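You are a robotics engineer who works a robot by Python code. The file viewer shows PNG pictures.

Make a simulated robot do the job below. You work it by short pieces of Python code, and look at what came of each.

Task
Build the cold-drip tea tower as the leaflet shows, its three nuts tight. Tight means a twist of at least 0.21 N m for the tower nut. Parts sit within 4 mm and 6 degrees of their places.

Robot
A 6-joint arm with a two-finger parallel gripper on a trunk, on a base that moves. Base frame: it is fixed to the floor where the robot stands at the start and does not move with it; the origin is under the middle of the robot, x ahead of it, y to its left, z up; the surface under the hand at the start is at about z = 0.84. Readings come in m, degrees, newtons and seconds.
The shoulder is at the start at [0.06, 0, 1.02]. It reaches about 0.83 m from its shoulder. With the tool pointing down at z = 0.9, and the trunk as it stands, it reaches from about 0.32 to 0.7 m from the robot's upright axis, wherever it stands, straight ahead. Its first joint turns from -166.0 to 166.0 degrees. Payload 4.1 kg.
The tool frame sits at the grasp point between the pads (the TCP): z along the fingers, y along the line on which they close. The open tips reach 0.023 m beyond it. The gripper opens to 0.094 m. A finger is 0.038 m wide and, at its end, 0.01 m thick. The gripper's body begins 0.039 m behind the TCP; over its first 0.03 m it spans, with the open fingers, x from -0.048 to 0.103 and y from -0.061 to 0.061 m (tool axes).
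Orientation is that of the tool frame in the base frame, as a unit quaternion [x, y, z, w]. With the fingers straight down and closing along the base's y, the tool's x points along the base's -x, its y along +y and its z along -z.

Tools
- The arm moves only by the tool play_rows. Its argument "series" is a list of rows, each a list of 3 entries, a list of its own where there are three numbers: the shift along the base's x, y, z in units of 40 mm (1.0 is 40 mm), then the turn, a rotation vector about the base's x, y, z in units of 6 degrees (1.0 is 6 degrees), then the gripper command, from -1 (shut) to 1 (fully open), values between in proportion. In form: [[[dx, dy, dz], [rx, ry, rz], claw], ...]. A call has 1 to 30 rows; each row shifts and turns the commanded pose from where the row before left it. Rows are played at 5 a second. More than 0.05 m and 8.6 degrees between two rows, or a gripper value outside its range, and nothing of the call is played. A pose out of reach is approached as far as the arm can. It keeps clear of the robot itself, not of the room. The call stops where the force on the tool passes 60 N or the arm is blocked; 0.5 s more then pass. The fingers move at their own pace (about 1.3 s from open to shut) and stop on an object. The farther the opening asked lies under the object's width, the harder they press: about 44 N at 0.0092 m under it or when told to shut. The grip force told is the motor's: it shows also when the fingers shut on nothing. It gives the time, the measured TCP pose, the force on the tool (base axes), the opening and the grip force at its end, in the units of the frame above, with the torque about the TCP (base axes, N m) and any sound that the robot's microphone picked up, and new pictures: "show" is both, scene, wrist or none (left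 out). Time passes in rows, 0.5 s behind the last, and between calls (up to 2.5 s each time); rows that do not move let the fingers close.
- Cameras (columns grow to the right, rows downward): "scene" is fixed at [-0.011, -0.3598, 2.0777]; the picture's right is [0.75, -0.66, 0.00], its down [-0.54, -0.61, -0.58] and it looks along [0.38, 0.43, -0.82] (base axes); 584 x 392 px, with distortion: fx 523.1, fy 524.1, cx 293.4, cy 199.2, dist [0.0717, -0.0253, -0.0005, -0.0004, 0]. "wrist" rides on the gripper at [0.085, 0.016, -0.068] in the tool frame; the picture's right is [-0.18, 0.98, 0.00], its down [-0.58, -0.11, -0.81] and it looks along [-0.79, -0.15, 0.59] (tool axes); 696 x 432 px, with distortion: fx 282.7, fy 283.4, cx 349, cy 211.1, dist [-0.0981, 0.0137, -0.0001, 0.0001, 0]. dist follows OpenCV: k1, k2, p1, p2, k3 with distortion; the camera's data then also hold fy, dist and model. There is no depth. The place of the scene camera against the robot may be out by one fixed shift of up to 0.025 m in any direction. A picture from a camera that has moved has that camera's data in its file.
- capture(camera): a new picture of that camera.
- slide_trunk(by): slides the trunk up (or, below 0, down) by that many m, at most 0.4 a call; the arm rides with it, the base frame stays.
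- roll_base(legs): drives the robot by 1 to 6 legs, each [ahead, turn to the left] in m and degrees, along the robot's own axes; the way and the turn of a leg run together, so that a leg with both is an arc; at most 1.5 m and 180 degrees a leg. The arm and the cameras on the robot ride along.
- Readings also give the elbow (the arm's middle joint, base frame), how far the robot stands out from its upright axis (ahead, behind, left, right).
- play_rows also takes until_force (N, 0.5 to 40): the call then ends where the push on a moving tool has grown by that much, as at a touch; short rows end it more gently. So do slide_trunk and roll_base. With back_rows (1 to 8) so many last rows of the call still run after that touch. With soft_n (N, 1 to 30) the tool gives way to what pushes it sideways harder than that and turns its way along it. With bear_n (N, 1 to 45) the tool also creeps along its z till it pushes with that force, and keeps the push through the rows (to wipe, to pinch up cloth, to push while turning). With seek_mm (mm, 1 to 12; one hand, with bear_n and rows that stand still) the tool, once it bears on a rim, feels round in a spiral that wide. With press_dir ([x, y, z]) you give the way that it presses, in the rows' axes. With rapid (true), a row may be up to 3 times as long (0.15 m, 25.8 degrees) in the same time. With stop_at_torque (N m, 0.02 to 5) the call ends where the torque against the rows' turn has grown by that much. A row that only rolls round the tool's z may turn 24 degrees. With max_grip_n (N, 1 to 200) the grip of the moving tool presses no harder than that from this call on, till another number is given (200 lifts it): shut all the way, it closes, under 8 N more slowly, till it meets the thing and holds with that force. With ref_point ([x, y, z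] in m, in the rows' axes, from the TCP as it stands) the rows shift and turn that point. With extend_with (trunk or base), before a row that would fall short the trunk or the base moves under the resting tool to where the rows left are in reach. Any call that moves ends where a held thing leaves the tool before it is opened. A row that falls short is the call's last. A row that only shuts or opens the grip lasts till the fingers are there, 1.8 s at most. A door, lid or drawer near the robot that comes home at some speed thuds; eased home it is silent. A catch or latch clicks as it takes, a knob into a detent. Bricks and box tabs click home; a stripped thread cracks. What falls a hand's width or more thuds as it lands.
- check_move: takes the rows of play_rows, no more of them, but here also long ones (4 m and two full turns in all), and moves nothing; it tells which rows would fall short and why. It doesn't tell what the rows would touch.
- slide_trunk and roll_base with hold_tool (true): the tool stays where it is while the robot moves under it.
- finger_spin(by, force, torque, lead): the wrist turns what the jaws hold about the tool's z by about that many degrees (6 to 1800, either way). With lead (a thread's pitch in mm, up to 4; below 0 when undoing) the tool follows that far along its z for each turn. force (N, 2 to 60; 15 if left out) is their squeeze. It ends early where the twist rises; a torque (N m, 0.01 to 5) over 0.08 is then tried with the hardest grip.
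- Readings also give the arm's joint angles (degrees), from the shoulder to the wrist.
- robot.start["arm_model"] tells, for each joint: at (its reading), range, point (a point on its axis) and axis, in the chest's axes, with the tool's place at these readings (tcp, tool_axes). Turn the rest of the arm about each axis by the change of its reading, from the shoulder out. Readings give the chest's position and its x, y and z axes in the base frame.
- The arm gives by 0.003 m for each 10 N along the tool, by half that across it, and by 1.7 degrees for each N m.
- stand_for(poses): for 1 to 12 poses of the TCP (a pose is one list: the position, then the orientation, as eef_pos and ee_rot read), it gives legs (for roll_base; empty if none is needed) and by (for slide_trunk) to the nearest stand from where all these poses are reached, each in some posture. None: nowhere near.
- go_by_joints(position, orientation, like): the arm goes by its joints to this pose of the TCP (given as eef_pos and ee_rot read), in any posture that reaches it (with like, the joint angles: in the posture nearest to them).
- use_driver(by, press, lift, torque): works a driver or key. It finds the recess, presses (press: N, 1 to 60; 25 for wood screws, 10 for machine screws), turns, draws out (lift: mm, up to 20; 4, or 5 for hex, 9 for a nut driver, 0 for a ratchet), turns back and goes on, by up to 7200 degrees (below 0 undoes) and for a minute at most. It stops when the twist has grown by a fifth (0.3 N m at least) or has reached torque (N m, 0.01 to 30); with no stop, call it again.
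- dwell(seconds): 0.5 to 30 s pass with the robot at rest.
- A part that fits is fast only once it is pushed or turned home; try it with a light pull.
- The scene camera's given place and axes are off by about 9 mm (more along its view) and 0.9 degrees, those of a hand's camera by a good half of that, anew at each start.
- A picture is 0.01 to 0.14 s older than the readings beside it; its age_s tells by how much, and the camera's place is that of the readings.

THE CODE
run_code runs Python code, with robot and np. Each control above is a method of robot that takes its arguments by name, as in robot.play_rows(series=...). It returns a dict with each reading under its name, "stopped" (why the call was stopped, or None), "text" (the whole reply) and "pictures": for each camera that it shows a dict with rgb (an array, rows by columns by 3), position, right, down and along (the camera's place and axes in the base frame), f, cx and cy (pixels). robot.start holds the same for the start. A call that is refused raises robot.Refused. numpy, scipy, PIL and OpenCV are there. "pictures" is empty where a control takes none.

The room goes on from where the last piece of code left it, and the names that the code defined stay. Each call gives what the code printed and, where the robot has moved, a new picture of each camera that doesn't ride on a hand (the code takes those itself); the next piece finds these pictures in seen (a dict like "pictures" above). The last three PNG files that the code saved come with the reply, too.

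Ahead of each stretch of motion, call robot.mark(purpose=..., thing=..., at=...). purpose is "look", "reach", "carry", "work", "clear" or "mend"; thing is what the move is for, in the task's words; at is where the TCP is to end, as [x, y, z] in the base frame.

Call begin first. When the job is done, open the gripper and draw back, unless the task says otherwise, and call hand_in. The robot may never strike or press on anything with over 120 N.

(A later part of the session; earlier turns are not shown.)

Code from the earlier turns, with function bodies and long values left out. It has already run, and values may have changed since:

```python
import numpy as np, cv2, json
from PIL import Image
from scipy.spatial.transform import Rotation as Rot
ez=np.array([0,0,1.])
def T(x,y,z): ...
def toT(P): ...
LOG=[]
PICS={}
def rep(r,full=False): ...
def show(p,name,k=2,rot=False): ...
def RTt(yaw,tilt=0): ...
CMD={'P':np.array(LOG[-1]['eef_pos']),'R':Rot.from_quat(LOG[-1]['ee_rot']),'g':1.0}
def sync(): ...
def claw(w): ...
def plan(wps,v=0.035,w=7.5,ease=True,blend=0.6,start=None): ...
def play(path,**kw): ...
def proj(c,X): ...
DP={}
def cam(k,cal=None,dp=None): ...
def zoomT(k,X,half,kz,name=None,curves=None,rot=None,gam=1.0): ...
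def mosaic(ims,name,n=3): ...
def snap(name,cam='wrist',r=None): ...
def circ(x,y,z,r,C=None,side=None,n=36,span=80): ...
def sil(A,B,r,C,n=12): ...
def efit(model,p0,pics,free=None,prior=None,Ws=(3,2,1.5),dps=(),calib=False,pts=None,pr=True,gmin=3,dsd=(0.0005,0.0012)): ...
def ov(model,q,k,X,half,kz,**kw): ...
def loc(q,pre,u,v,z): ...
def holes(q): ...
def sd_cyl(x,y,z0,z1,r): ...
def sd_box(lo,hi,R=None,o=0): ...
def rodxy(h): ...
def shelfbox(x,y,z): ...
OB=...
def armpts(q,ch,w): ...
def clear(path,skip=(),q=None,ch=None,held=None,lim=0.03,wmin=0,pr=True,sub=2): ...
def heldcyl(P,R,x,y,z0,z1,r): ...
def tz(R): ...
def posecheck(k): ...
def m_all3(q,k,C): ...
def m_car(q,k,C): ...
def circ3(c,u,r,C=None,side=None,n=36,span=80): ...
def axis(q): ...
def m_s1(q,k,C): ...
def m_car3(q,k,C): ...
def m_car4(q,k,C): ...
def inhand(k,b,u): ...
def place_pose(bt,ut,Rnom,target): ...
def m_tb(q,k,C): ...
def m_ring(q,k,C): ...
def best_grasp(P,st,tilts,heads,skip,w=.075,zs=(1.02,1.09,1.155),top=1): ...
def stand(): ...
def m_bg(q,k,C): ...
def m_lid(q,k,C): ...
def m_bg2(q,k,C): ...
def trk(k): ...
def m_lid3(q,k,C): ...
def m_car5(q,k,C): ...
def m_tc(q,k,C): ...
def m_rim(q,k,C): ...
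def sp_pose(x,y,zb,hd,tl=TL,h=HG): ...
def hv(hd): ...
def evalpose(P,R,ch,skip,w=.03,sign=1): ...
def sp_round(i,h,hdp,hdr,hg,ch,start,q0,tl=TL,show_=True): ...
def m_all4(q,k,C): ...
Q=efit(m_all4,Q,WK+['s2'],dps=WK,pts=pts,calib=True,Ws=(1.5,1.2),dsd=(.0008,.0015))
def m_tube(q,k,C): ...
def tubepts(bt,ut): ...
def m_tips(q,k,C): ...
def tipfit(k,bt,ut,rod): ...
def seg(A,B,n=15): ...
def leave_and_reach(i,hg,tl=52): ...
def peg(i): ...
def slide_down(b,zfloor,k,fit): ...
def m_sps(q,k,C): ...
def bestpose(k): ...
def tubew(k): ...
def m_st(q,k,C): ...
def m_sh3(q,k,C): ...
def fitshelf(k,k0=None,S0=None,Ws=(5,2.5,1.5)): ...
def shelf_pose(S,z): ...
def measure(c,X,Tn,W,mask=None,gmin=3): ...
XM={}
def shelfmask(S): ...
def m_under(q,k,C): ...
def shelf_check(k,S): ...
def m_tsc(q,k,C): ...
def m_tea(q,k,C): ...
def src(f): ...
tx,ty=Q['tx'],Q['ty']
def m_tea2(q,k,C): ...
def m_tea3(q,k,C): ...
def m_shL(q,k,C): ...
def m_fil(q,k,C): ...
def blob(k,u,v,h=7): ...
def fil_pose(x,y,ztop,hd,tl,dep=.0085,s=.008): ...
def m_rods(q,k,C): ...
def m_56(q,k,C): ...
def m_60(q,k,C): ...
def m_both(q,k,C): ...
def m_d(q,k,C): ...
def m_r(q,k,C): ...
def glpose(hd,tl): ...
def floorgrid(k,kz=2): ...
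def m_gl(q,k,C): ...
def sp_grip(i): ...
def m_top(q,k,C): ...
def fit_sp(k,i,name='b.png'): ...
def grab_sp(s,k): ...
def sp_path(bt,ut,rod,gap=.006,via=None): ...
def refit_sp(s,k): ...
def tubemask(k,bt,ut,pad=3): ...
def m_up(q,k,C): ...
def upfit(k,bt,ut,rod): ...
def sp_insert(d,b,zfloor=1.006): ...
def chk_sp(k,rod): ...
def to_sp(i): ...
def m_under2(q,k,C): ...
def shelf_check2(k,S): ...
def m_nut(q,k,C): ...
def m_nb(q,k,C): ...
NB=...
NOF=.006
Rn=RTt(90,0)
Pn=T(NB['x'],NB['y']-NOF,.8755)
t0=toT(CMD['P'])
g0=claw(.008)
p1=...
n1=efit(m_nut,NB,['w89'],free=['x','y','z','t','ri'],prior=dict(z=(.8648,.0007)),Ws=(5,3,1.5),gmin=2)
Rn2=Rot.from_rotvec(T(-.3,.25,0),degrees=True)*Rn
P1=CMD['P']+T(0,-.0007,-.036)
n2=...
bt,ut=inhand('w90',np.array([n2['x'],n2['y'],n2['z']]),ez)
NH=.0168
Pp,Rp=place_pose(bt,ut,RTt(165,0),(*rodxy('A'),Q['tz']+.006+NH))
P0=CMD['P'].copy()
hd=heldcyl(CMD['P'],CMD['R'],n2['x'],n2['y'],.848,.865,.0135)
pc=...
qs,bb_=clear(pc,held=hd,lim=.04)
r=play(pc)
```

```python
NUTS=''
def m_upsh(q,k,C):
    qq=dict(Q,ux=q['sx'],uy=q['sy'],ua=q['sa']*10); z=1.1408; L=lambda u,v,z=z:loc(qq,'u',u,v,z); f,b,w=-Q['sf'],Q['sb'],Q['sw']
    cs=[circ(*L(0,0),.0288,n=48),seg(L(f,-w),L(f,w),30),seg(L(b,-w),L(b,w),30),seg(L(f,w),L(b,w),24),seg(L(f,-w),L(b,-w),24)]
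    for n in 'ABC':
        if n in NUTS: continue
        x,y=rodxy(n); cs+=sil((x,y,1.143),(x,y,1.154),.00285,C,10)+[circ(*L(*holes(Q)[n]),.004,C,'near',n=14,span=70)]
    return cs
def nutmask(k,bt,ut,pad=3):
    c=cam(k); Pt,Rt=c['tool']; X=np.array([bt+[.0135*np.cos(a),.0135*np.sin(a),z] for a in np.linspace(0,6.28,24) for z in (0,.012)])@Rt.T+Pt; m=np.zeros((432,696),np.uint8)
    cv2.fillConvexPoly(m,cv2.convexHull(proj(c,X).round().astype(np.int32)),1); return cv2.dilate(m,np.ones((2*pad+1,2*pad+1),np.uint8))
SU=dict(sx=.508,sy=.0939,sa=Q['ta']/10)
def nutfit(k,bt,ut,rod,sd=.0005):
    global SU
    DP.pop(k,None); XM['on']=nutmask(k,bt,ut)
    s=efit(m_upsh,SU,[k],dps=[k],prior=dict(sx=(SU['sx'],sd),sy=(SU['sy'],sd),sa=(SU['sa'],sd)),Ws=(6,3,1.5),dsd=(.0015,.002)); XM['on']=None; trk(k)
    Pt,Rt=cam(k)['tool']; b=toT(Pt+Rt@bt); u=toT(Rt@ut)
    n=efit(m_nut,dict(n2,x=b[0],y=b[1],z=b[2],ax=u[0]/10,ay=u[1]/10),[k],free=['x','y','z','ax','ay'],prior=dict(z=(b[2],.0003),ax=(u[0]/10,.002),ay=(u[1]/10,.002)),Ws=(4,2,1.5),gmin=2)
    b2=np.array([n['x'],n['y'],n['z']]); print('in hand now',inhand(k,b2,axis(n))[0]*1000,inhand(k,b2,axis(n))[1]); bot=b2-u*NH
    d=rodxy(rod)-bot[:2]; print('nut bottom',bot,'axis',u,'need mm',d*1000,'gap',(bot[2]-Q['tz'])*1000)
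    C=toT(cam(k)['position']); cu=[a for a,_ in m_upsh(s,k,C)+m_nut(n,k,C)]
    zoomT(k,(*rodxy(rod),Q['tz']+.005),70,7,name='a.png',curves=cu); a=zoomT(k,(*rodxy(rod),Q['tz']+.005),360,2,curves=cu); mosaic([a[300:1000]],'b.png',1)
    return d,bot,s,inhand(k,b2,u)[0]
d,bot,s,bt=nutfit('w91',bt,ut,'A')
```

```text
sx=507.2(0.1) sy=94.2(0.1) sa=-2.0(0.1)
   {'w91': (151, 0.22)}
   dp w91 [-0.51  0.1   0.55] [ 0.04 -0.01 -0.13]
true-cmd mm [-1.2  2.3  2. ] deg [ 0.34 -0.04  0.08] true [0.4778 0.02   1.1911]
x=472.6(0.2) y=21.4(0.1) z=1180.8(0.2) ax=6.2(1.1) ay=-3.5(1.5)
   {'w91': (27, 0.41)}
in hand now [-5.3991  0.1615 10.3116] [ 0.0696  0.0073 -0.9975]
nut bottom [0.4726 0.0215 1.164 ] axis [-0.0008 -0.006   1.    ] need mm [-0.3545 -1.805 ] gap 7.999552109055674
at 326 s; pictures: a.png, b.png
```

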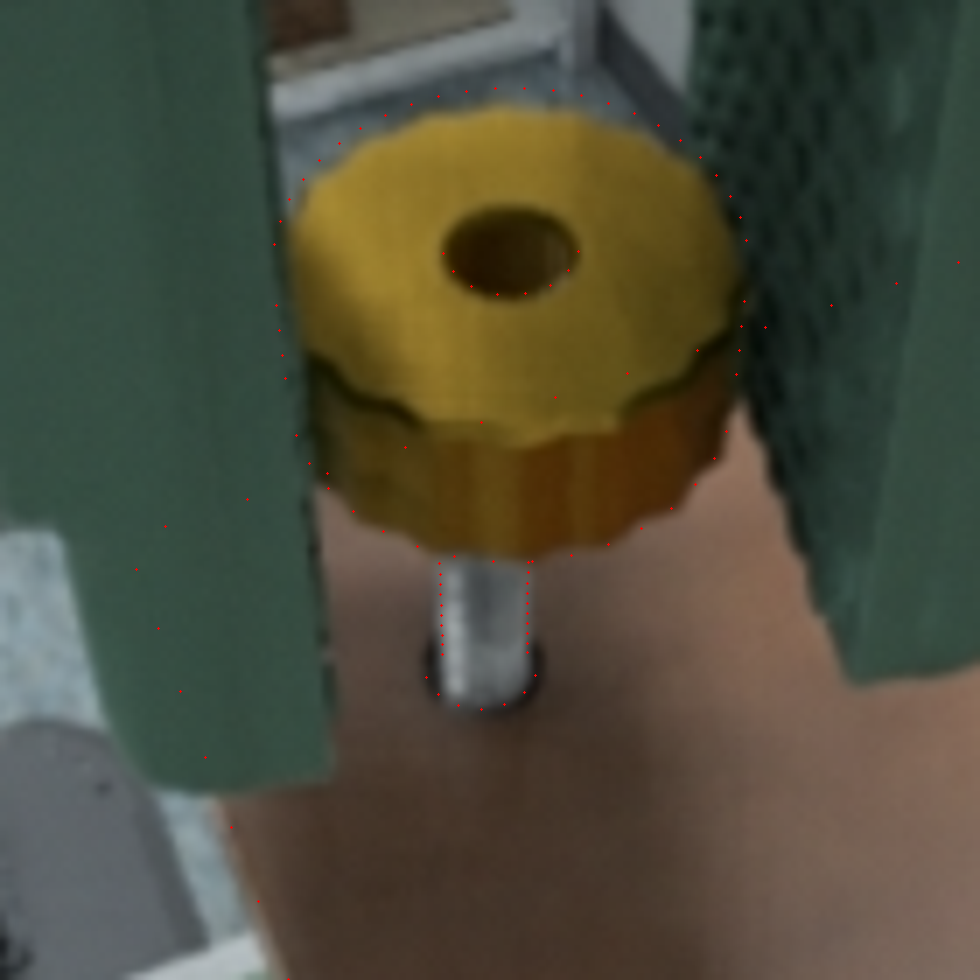

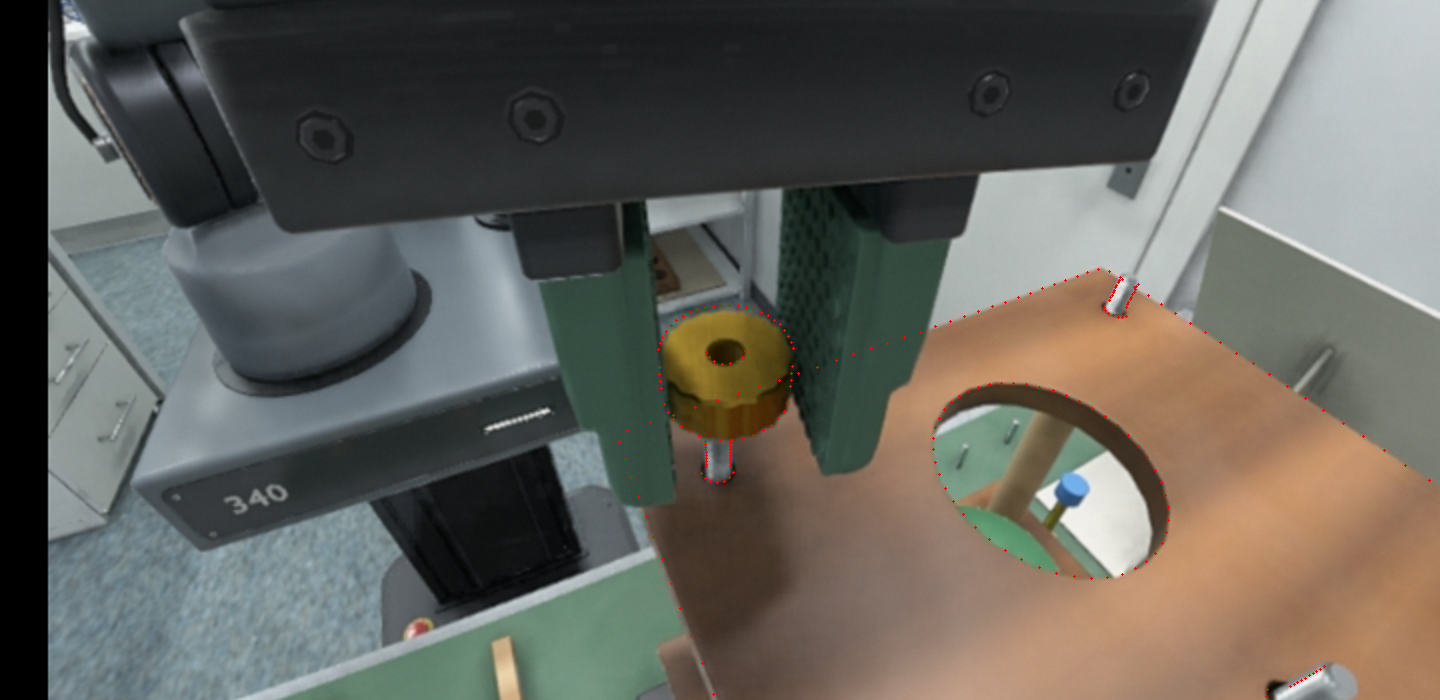

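```python
def hcrop(k,u0=300,v0=118,u1=414,v1=212,z=8,gam=.7):
    a=(255*(PICS[k]['rgb']/255.)**gam).astype(np.uint8); return np.array(Image.fromarray(a).crop((u0,v0,u1,v1)).resize(((u1-u0)*z,(v1-v0)*z),Image.BICUBIC))[::-1,::-1]
def m_nut2(q,k,C):
    b=np.array([q['x'],q['y'],q['z']]); u=axis(q)
    return [circ3(b-.0004*u,u,q['r'],C,'far',span=60,n=48),circ3(b,u,q['ri'],C,n=24),circ3(b-q['t']*u,u,q['r'],C,'near',span=55,n=48)]
A=efit(m_nut2,n2,['w90'],free=['x','y','z','ri','t'],prior=dict(z=(.865,.0002)),Ws=(2,1.5),gmin=1.5); A.update(ax=0,ay=0)
A=efit(m_nut2,A,['w90'],free=['x','y','r','ri','t'],Ws=(2,1.5),gmin=1.5); print(inhand('w90',np.array([A['x'],A['y'],A['z']]),axis(A)))
Pt,Rt=cam('w91')['tool']; res=[]
for st_ in ([-.005,0,.0105],[-.007,0,.012]):
    b=toT(Pt+Rt@np.array(st_)); u=toT(Rt@ut)
    B=efit(m_nut2,dict(A,x=b[0],y=b[1],z=b[2],ax=u[0]/10,ay=u[1]/10),['w91'],free=['x','y','z','ax','ay'],Ws=(3,2,1.5,1.5),gmin=1.5); h=inhand('w91',np.array([B['x'],B['y'],B['z']]),axis(B)); print(h[0]*1000,h[1]); res.append(B)
mosaic([hcrop('w90'),hcrop('w91')],'a.png',2)
mosaic([ov(m_nut2,A,'w90',(A['x'],A['y'],A['z']-.004),45,10,gam=.7),ov(m_nut2,B,'w91',(B['x'],B['y'],B['z']-.004),45,10,gam=.7)],'b.png',2)
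```

```text
x=581.2(0.1) y=-216.5(0.2) z=865.0(0.2) ri=3.8(0.0) t=11.1(0.1)
   {'w90': (66, 0.2)}
x=581.2(0.1) y=-216.5(0.1) r=13.4(0.1) ri=3.9(0.0) t=10.9(0.2)
   {'w90': (66, 0.19)}
(array([-0.0071, -0.0001,  0.0104]), array([ 0.0018, -0.005 , -1.    ]))
x=470.8(0.2) y=22.1(0.1) z=1178.3(0.2) ax=-0.1(0.6) ay=-2.3(0.8)
   {'w91': (65, 0.18)}
[-7.4027 -0.0811 12.7627] [ 0.0063  0.0115 -0.9999]
x=470.8(0.2) y=22.1(0.1) z=1178.3(0.2) ax=-0.0(0.6) ay=-2.2(0.8)
   {'w91': (65, 0.16)}
[-7.4025 -0.0857 12.7656] [ 0.0063  0.0099 -0.9999]
at 326 s; pictures: a.png, b.png
```

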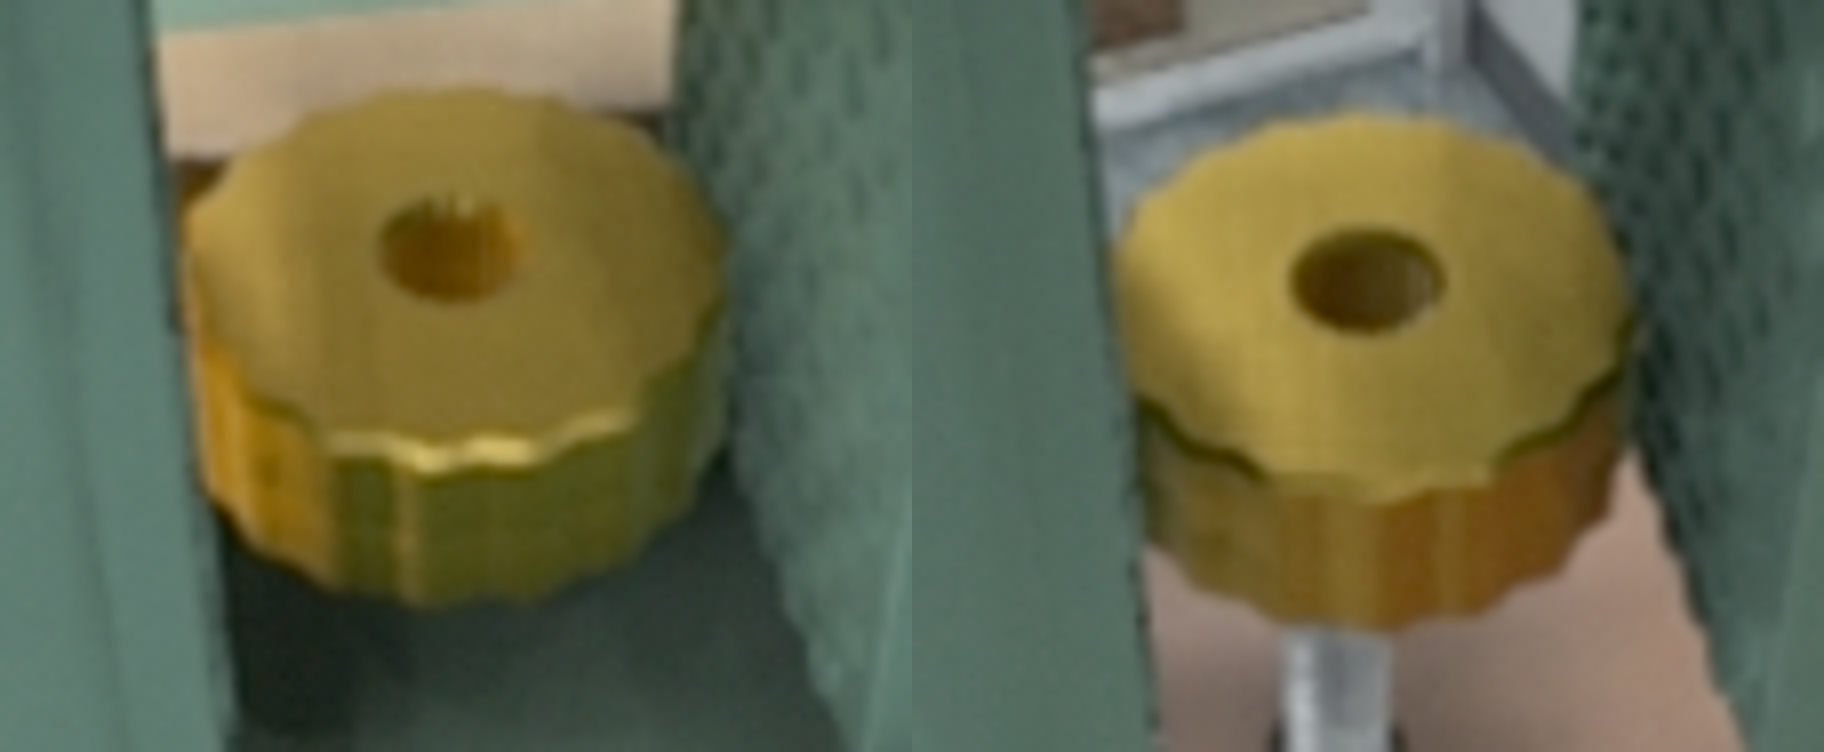

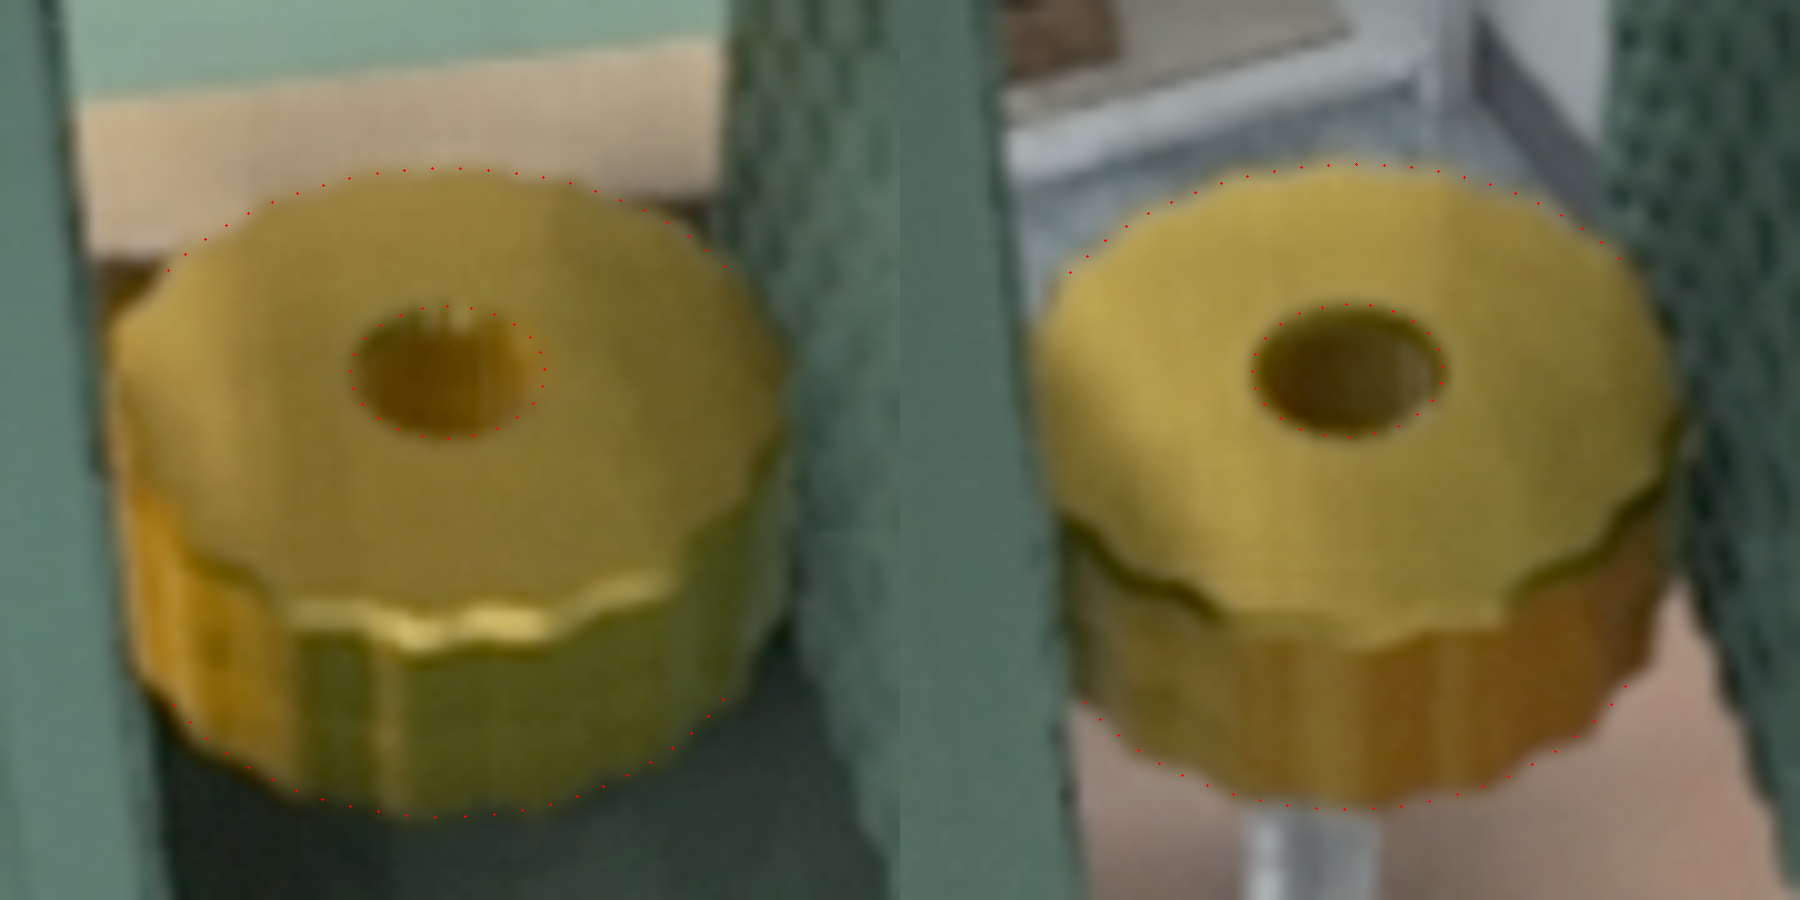

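```python
n2=A; m_nut=m_nut2
bt=np.array([-.0073,0,.0126]); ut=np.array([.002,-.002,-1.])
robot.mark(purpose='work',thing='nut',at=(CMD['P']+T(.0015,-.0026,-.008)).tolist())
P0=CMD['P'].copy(); dd=T(.0015,-.0026,0); R0=CMD['R']
r=play([(P0+dd*.7+[0,0,-.0005],R0,-1.),(P0+dd+[0,0,-.002],R0,-1.)]+[(P0+dd+[0,0,-.002-.002*i],R0,-1.) for i in range(1,9)],until_force=3)
snap('w92'); print(toT(CMD['P']-P0))
SU=s; d,bot,s,bt=nutfit('w92',bt,ut,'A')
```

```text
t 328.0 stop: stopped in row 7: the force on the tool changed by as much as was asked; the commanded pose now lies on the row's line, as far along as the tool got | P [0.4799 0.0166 1.1828] z [ 0.0044  0.0092 -0.9999] x [ 0.9664 -0.2572  0.0019] | F [ 0.5 -0.7 -0.4] M [0.02 0.01 0.  ] | w 0.0253 g 26.3 | q [-26.0, 6.4, 0.0, 105.9, 0.4, 67.2, -139.2]
    {"joints allow a turn about the tool's z of": [310.0, -30.0], 'stopped in row 7': "the force on the tool changed by as much as was asked; the commanded pose now lies on the row's line, as far along as the tool got"}
    err mm [0. 0. 0.] deg [0. 0. 0.]
[ 0.0008 -0.0011 -0.0064]
sx=507.6(0.1) sy=94.1(0.2) sa=-1.5(0.1)
   {'w92': (142, 0.21)}
   dp w92 [ 0.38 -0.11  0.41] [0.   0.06 0.01]
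true-cmd mm [0.5 0.4 0.2] deg [0.05 0.11 0.03] true [0.4804 0.017  1.183 ]
x=473.3(0.2) y=19.2(0.1) z=1170.2(0.2) ax=-0.1(0.6) ay=-1.0(0.7)
   {'w92': (64, 0.16)}
in hand now [-7.4026 -0.099  12.7661] [ 0.0015  0.0001 -1.    ]
nut bottom [0.4733 0.0193 1.1534] axis [ 0.     -0.0086  1.    ] need mm [-1.0601  0.3574] gap -2.5746174155532042
at 328 s; pictures: scene, a.png, b.png
```

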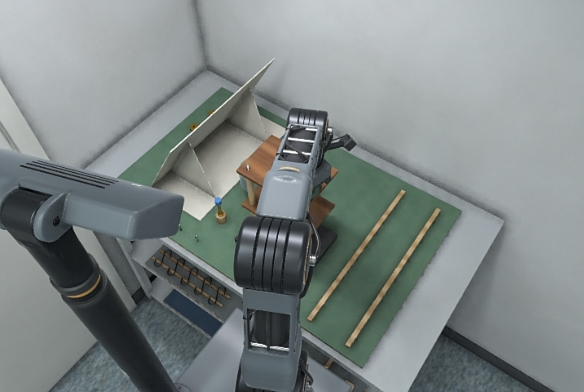

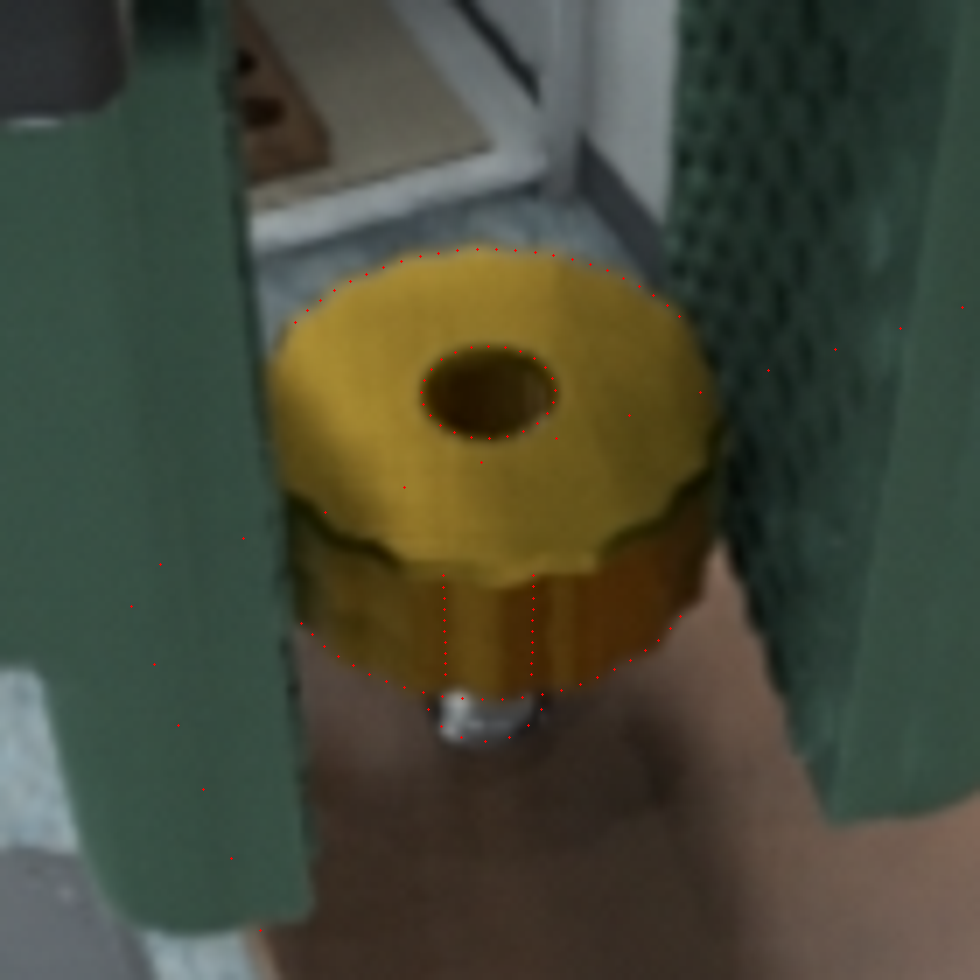

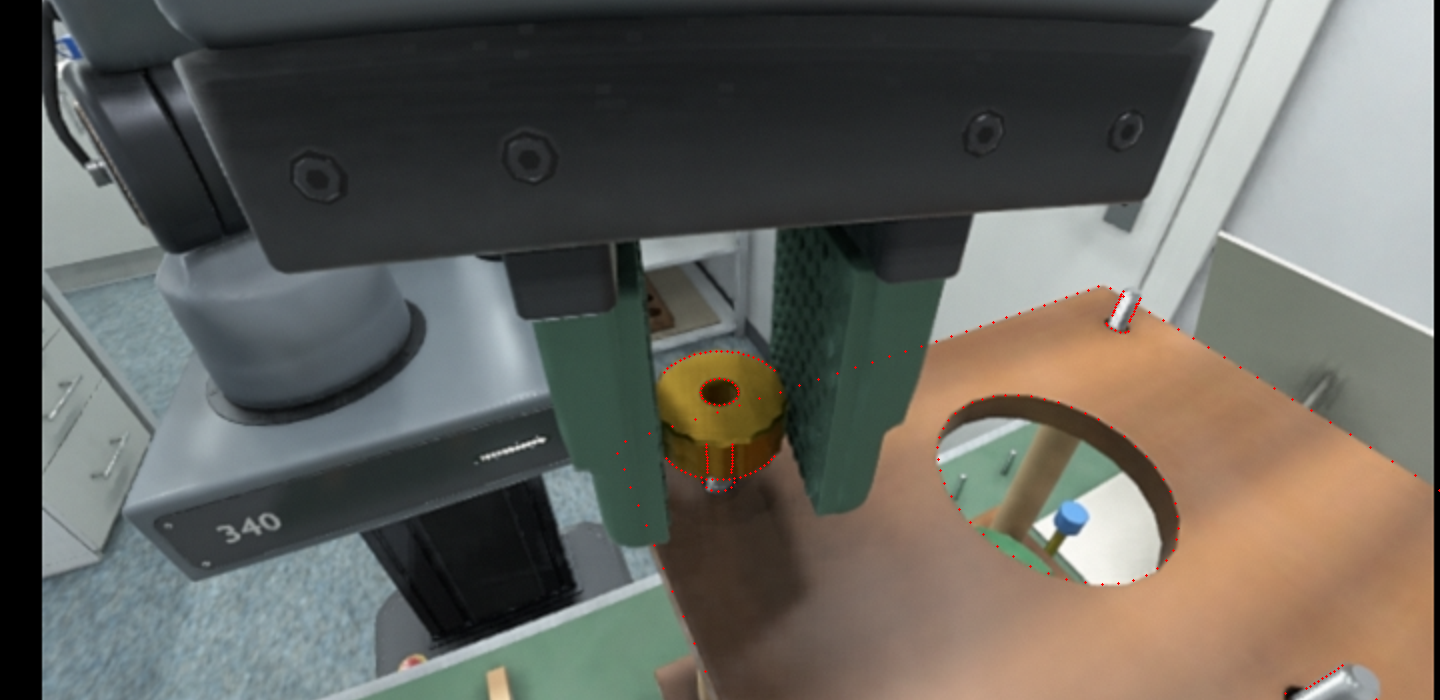

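```python
Rm=Rot.from_quat(LOG[-1]['ee_rot']); ref=Rm.apply([-.0074,0,.02]); zc=Rp.as_matrix()[:,2]
angs=[5,10]+[14]*19+[10,5]; print(sum(angs))
rows=[[(T(-.0007,.0002,0)/.04).tolist(),[0,0,0],-1.]]+[[[0,0,0],(zc*a/6).tolist(),-1.] for a in angs]
try:
    r=rep(robot.play_rows(series=rows,ref_point=ref.tolist(),bear_n=4,stop_at_torque=.2)); sync()
    snap('w93'); show(PICS['w93'],'c.png',2,True); print(r['text'][-400:])
except robot.Refused as e: print('refused',e)
```

```text
296
t 333.3 stop: None | P [0.4766 0.0243 1.1715] z [-0.005   0.0026 -1.    ] x [ 0.6566  0.7543 -0.0014] | F [-4.9 -0.2  1.9] M [-0.03  0.01  0.03] | w 0.0253 g 26.0 | q [-27.2, 7.4, 0.0, 106.8, 0.5, 65.9, 158.0]
    {"joints allow a turn about the tool's z of": [10.0, -330.0]}
les: [-27.2, 7.4, 0.0, 106.8, 0.5, 65.9, 158.0]
elbow: [0.2135, -0.0777, 1.4511]
joints allow a turn about the tool's z of: [10.0, -330.0]
trunk travel left (down, up): [-0.579, 0.011]
robot x, y, heading: [0.0988, -0.1399, 13.2]
stands out: [0.511, 0.257, 0.298, 0.268]
chest position: [0.0971, -0.1405, 1.1485]
chest axes: [[0.9728, 0.2317, 0.0006], [-0.2317, 0.9728, 0.0], [-0.0005, -0.0001, 1.0]]
at 333 s; pictures: scene, c.png
```

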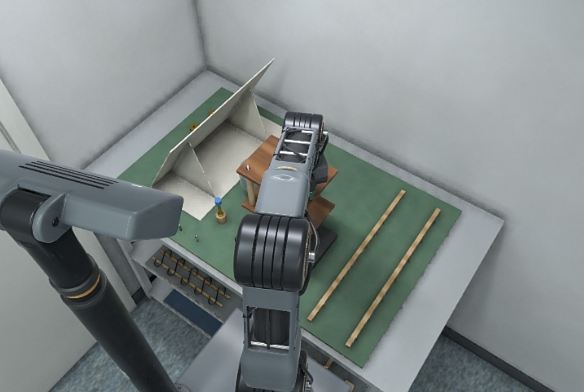

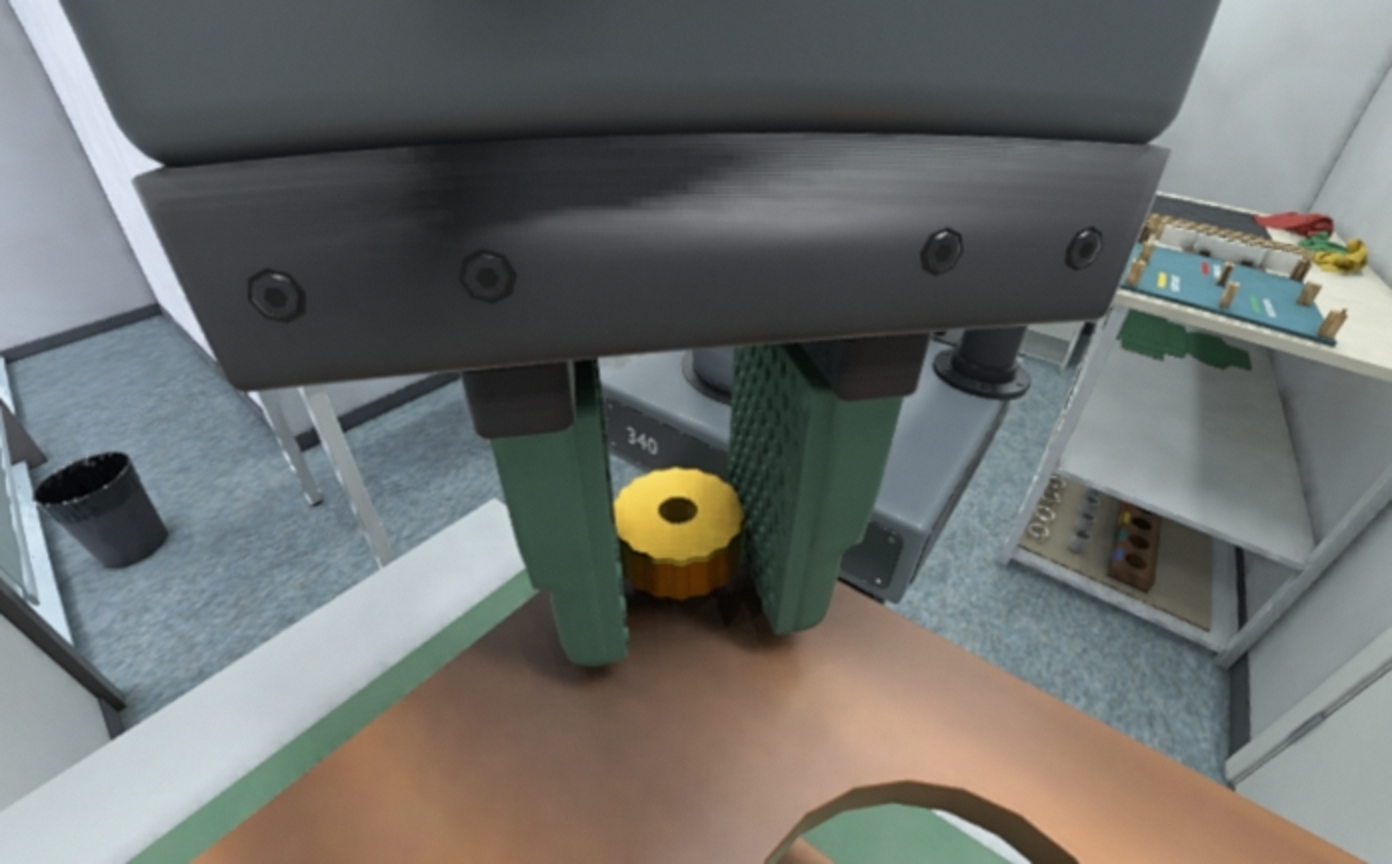

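```python
NUTS='A'
d,bot,s,bt=nutfit('w93',bt,ut,'A',sd=.0003)
snap('s93','scene'); print(r['text'][:400])
```

```text
sx=507.2(0.3) sy=94.2(0.3) sa=-1.4(0.2)
   {'w93': (40, 0.18)}
   dp w93 [-0.09  0.25  1.11] [-0.01  0.   -0.03]
true-cmd mm [0.1 0.5 0.8] deg [ 0.08  0.04 -0.01] true [0.4767 0.0248 1.1723]
x=471.9(0.1) y=19.6(0.1) z=1159.9(0.2) ax=1.1(0.7) ay=0.6(0.7)
   {'w93': (63, 0.17)}
in hand now [-7.0534 -0.1101 12.4903] [ 0.0107 -0.0027 -0.9999]
nut bottom [0.4718 0.0196 1.1431] axis [ 0.0055 -0.0012  1.    ] need mm [0.4966 0.0591] gap -12.935818073065208
t: 333.3
eef_pos: [0.4582, 0.1333, 1.1715]
ee_rot: [0.856, 0.517, -0.002, -0.002]
ft_force: [-4.7, -1.3, 1.9]
moment: [-0.03, 0.0, 0.03]
gripper_width: 0.0253
grip_force: 26.0
joint angles: [-27.2, 7.4, 0.0, 106.8, 0.5, 65.9, 158.0]
elbow: [0.2135, -0.0777, 1.4511]
joints allow a turn about the tool's z of: [10.0, -330.0]
trunk travel left (down, up): [-0.579, 0.011]
robot x, y, heading: [0.0988,
at 333 s; pictures: a.png, b.png
```

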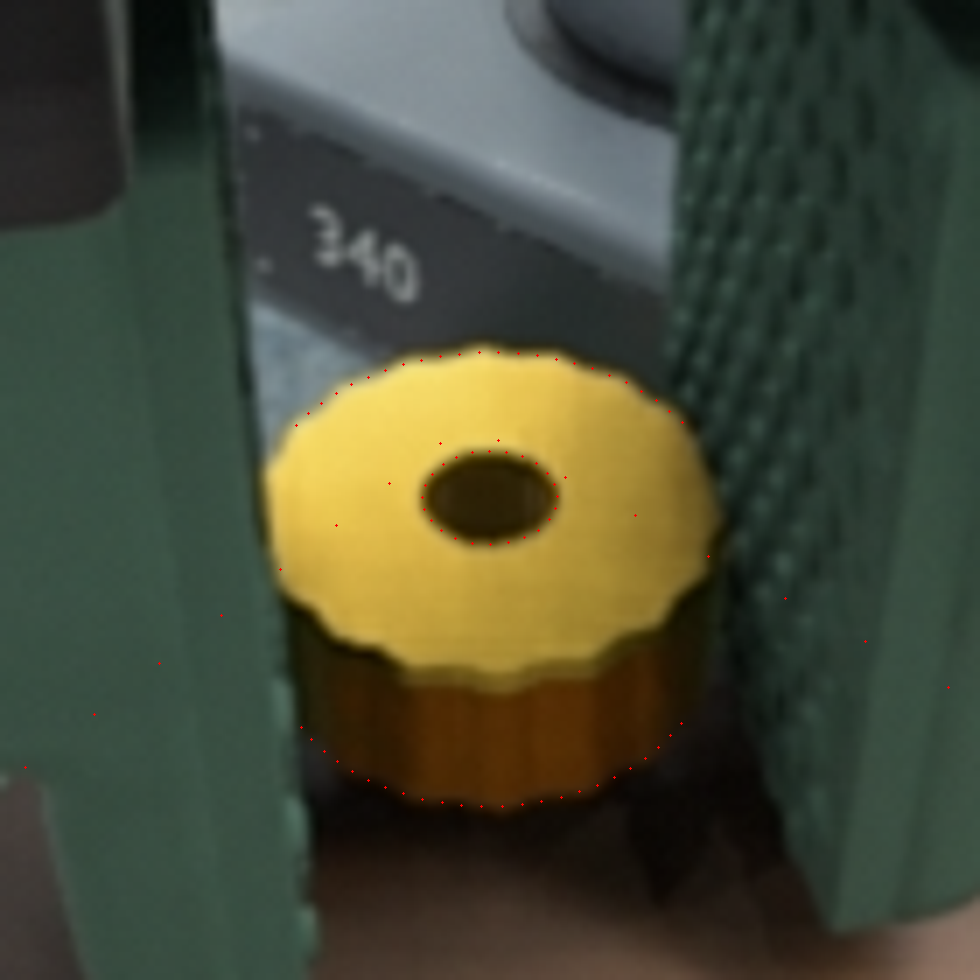

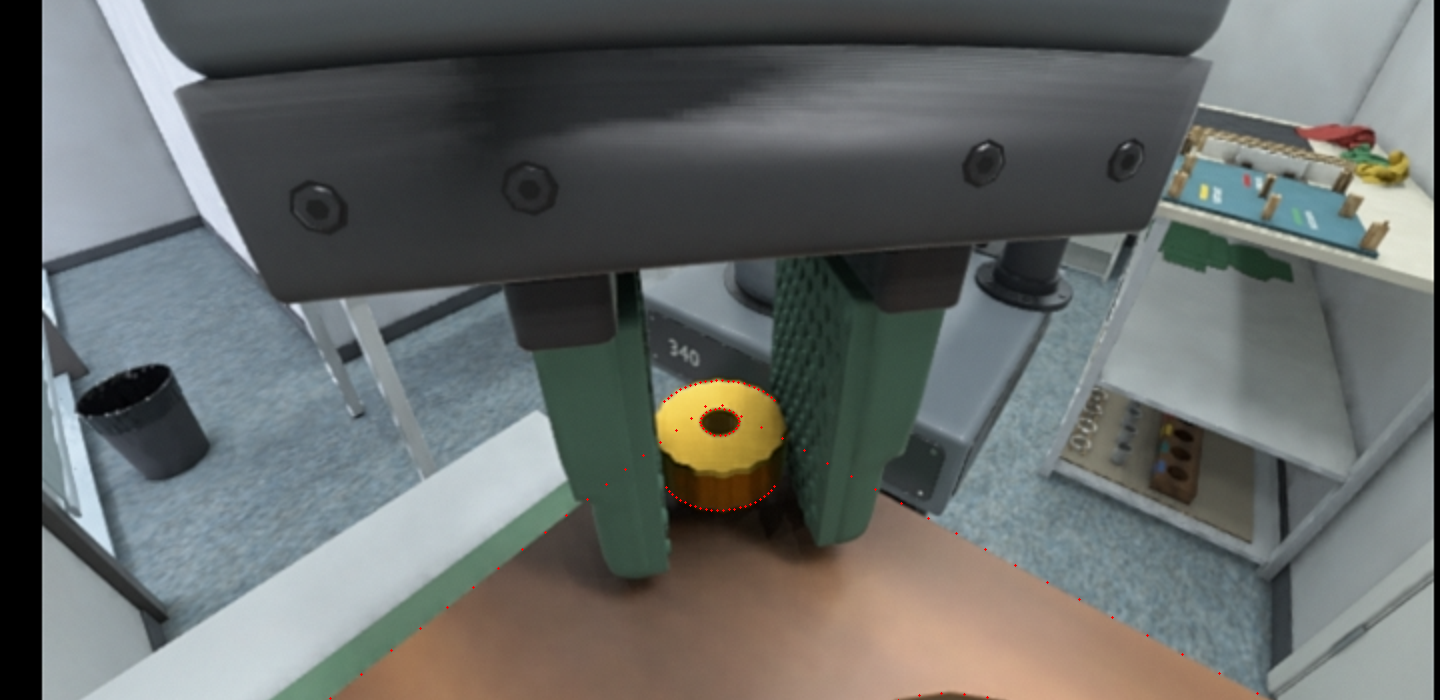

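```python
robot.mark(purpose='work',thing='nut',at=T(*rodxy('A'),1.168).tolist())
g=claw(.038); sh_=T(-.0051,-.0051,-.001)/.04
rows=[[[0,0,0],[0,0,0],g],[(sh_*.5).tolist(),(-zc*4/6).tolist(),g],[(sh_*.5).tolist(),(-zc*8/6).tolist(),g]]+[[[0,0,0],(-zc*a/6).tolist(),g] for a in [18]+[23.5]*10+[20,11]]
r=rep(robot.play_rows(series=rows)); sync(); CMD['g']=g
snap('w94'); show(PICS['w94'],'c.png',2,True)
def nut_on(k,rod,z0=1.159):
    DP.pop(k,None); efit(m_upsh,SU,[k],dps=[k],prior=dict(sx=(SU['sx'],.0003),sy=(SU['sy'],.0003),sa=(SU['sa'],.0003)),Ws=(6,3,1.5),dsd=(.0015,.002)); trk(k)
    x,y=rodxy(rod); n=efit(m_nut,dict(n2,x=x,y=y,z=z0,ax=0,ay=0),[k],free=['x','y','z'],Ws=(5,3,1.5),gmin=2)
    Pt=toT(cam(k)['tool'][0]); print('nut top',n['z'],'nut minus tcp mm',(np.array([n['x'],n['y'],n['z']])-Pt)*1000)
    ov(m_nut,n,k,(x,y,1.155),60,8,name='a.png'); return n
n=nut_on('w94','A')
```

```text
t 337.8 stop: None | P [0.4739 0.0195 1.1694] z [ 0.0029  0.0116 -0.9999] x [ 0.9669 -0.2553 -0.0002] | F [-0.1 -0.3  0.4] M [ 0.03 -0.02 -0.01] | w 0.0383 g 0.1 | q [-26.8, 6.2, 0.0, 108.7, 0.6, 64.8, -138.5]
    {"joints allow a turn about the tool's z of": [310.0, -30.0]}
sx=507.7(0.1) sy=94.1(0.1) sa=-1.5(0.1)
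   {'w94': (119, 0.2)}
   dp w94 [-1.1  -0.21 -0.56] [ 0.04  0.05 -0.03]
true-cmd mm [-1.4 -0.4 -0.3] deg [ 0.01  0.05 -0.12] true [0.4725 0.0191 1.1691]
x=471.9(0.1) y=19.9(0.1) z=1159.2(0.1)
   {'w94': (70, 0.2)}
nut top 1.1592145836209444 nut minus tcp mm [-0.5649  0.8473 -9.8851]
at 338 s; pictures: scene, c.png, a.png
```

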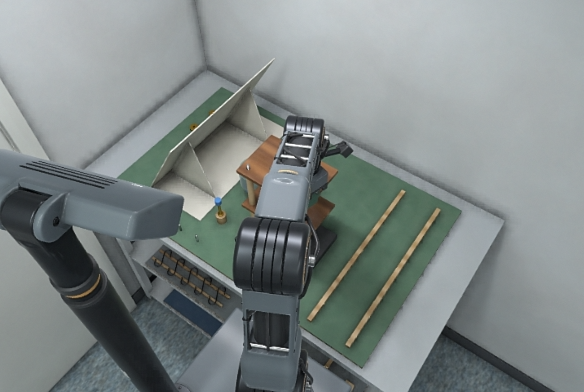

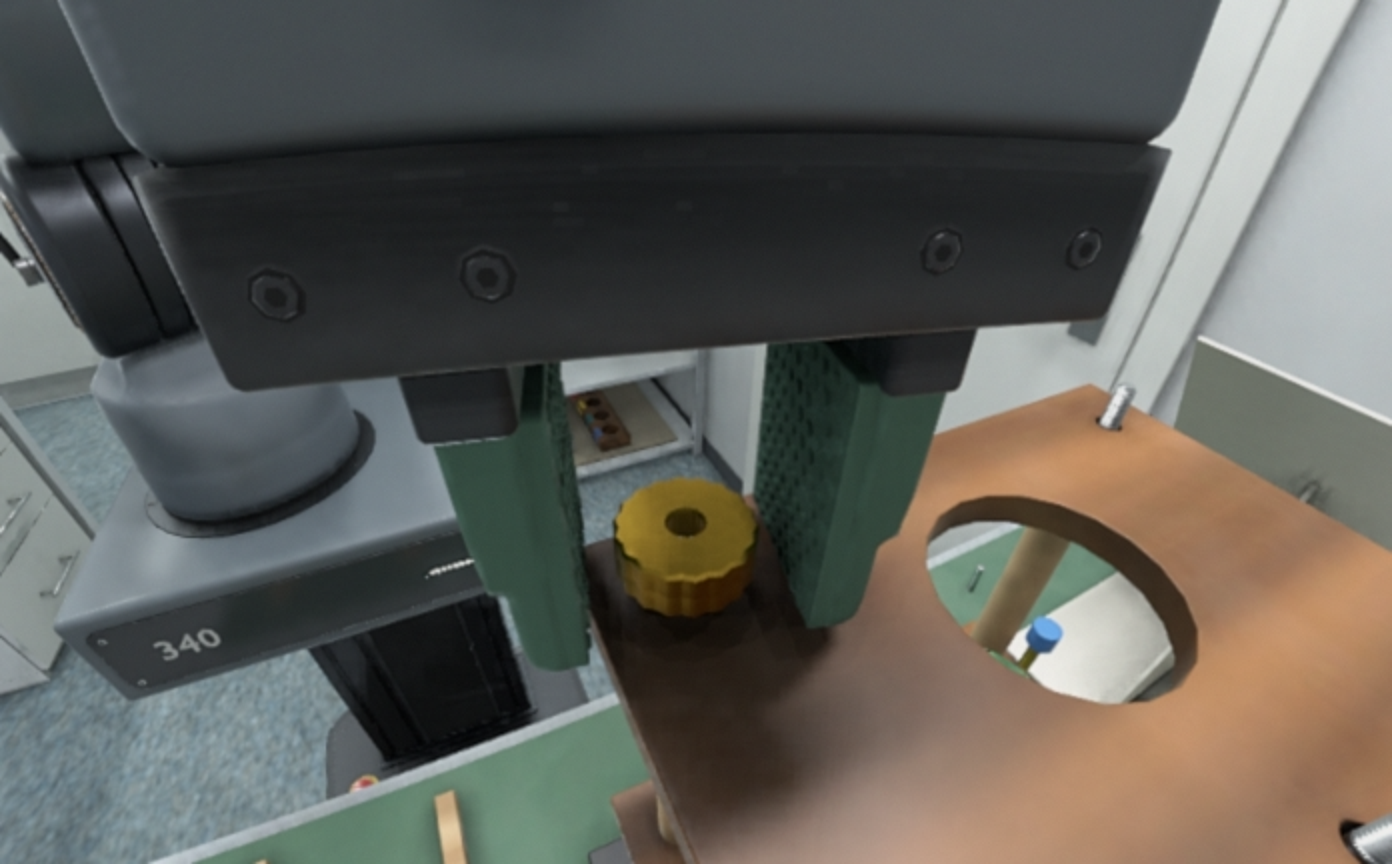

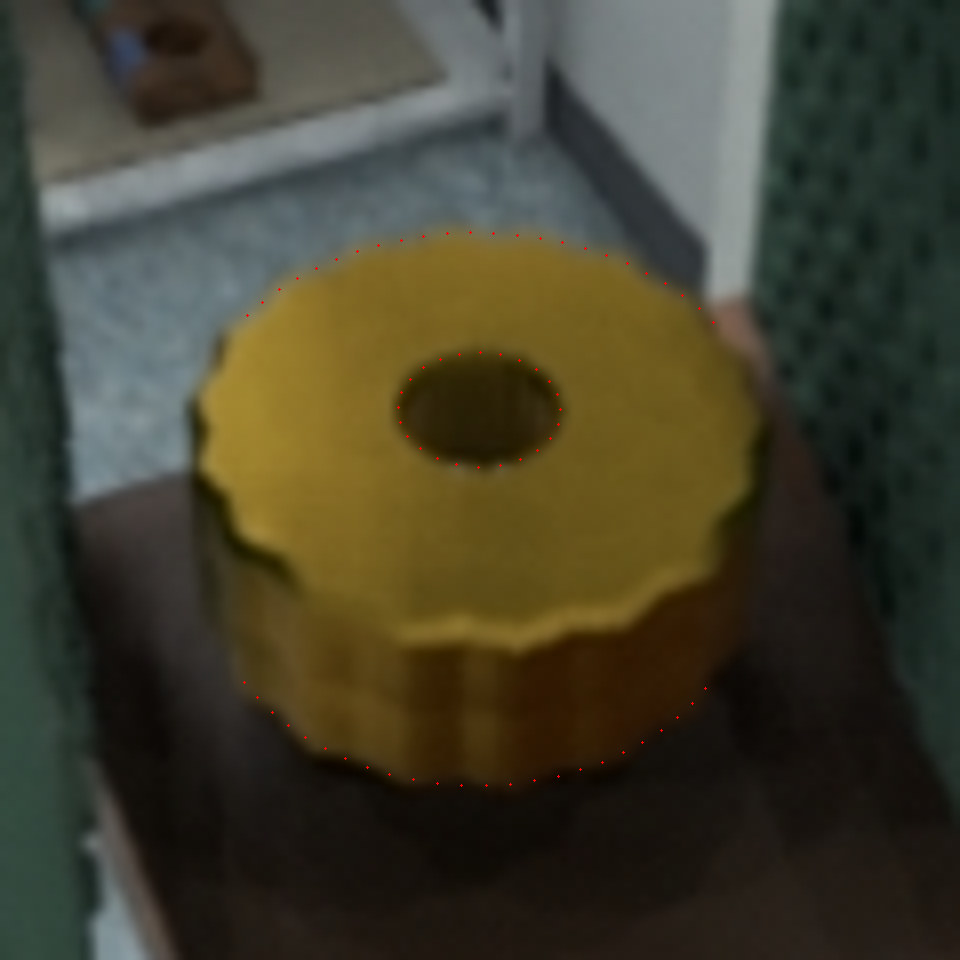

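```python
r=rep(robot.finger_spin(by=1440,force=15,torque=.35,lead=1.0),True); sync()
snap('w95'); show(PICS['w95'],'c.png',2,True)
n=nut_on('w95','A',1.157)
```

```text
t 402.6 stop: None | P [0.4725 0.0201 1.165 ] z [ 0.0148  0.0119 -0.9998] x [0.5897 0.8074 0.0183] | F [ 0.2 -0.1  0.4] M [ 0.02  0.01 -0.01] | w 0.0423 g 0.0 | q [-27.0, 6.1, 0.0, 109.6, 0.3, 63.2, 153.1]
    {'mean force': [0.18, 0.18, 0.04], 'fingers rolled': 1190.0, 'strokes': 7}
t: 402.6
eef_pos: [0.4552, 0.1283, 1.165]
ee_rot: [0.833, 0.553, 0.009, -0.003]
ft_force: [0.2, -0.1, 0.4]
mean force: [0.18, 0.18, 0.04]
moment: [0.02, 0.01, -0.01]
gripper_width: 0.0423
grip_force: 0.0
joint angles: [-27.0, 6.1, 0.0, 109.6, 0.3, 63.2, 153.1]
elbow: [0.2134, -0.0838, 1.4506]
trunk travel left (down, up): [-0.579, 0.011]
robot x, y, heading: [0.0989, -0.1399, 13.2]
stands out: [0.5, 0.257, 0.298, 0.268]
chest position: [0.0976, -0.1403, 1.1485]
chest axes: [[0.9728, 0.2316, 0.0], [-0.2316, 0.9728, -0.0001], [0.0, 0.0001, 1.0]]
fingers rolled: 1190.0
strokes: 7
sx=507.3(0.3) sy=94.2(0.3) sa=-1.4(0.2)
   {'w95': (38, 0.12)}
   dp w95 [-1.19  0.05  0.18] [-0.01  0.01 -0.03]
true-cmd mm [0.  0.7 0.7] deg [0.03 0.02 0.02] true [0.4725 0.0208 1.1657]
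x=472.1(0.1) y=19.9(0.1) z=1157.3(0.1)
   {'w95': (72, 0.24)}
nut top 1.1573233338273787 nut minus tcp mm [-0.4425 -0.9336 -8.3896]
at 403 s; pictures: scene, c.png, a.png
```

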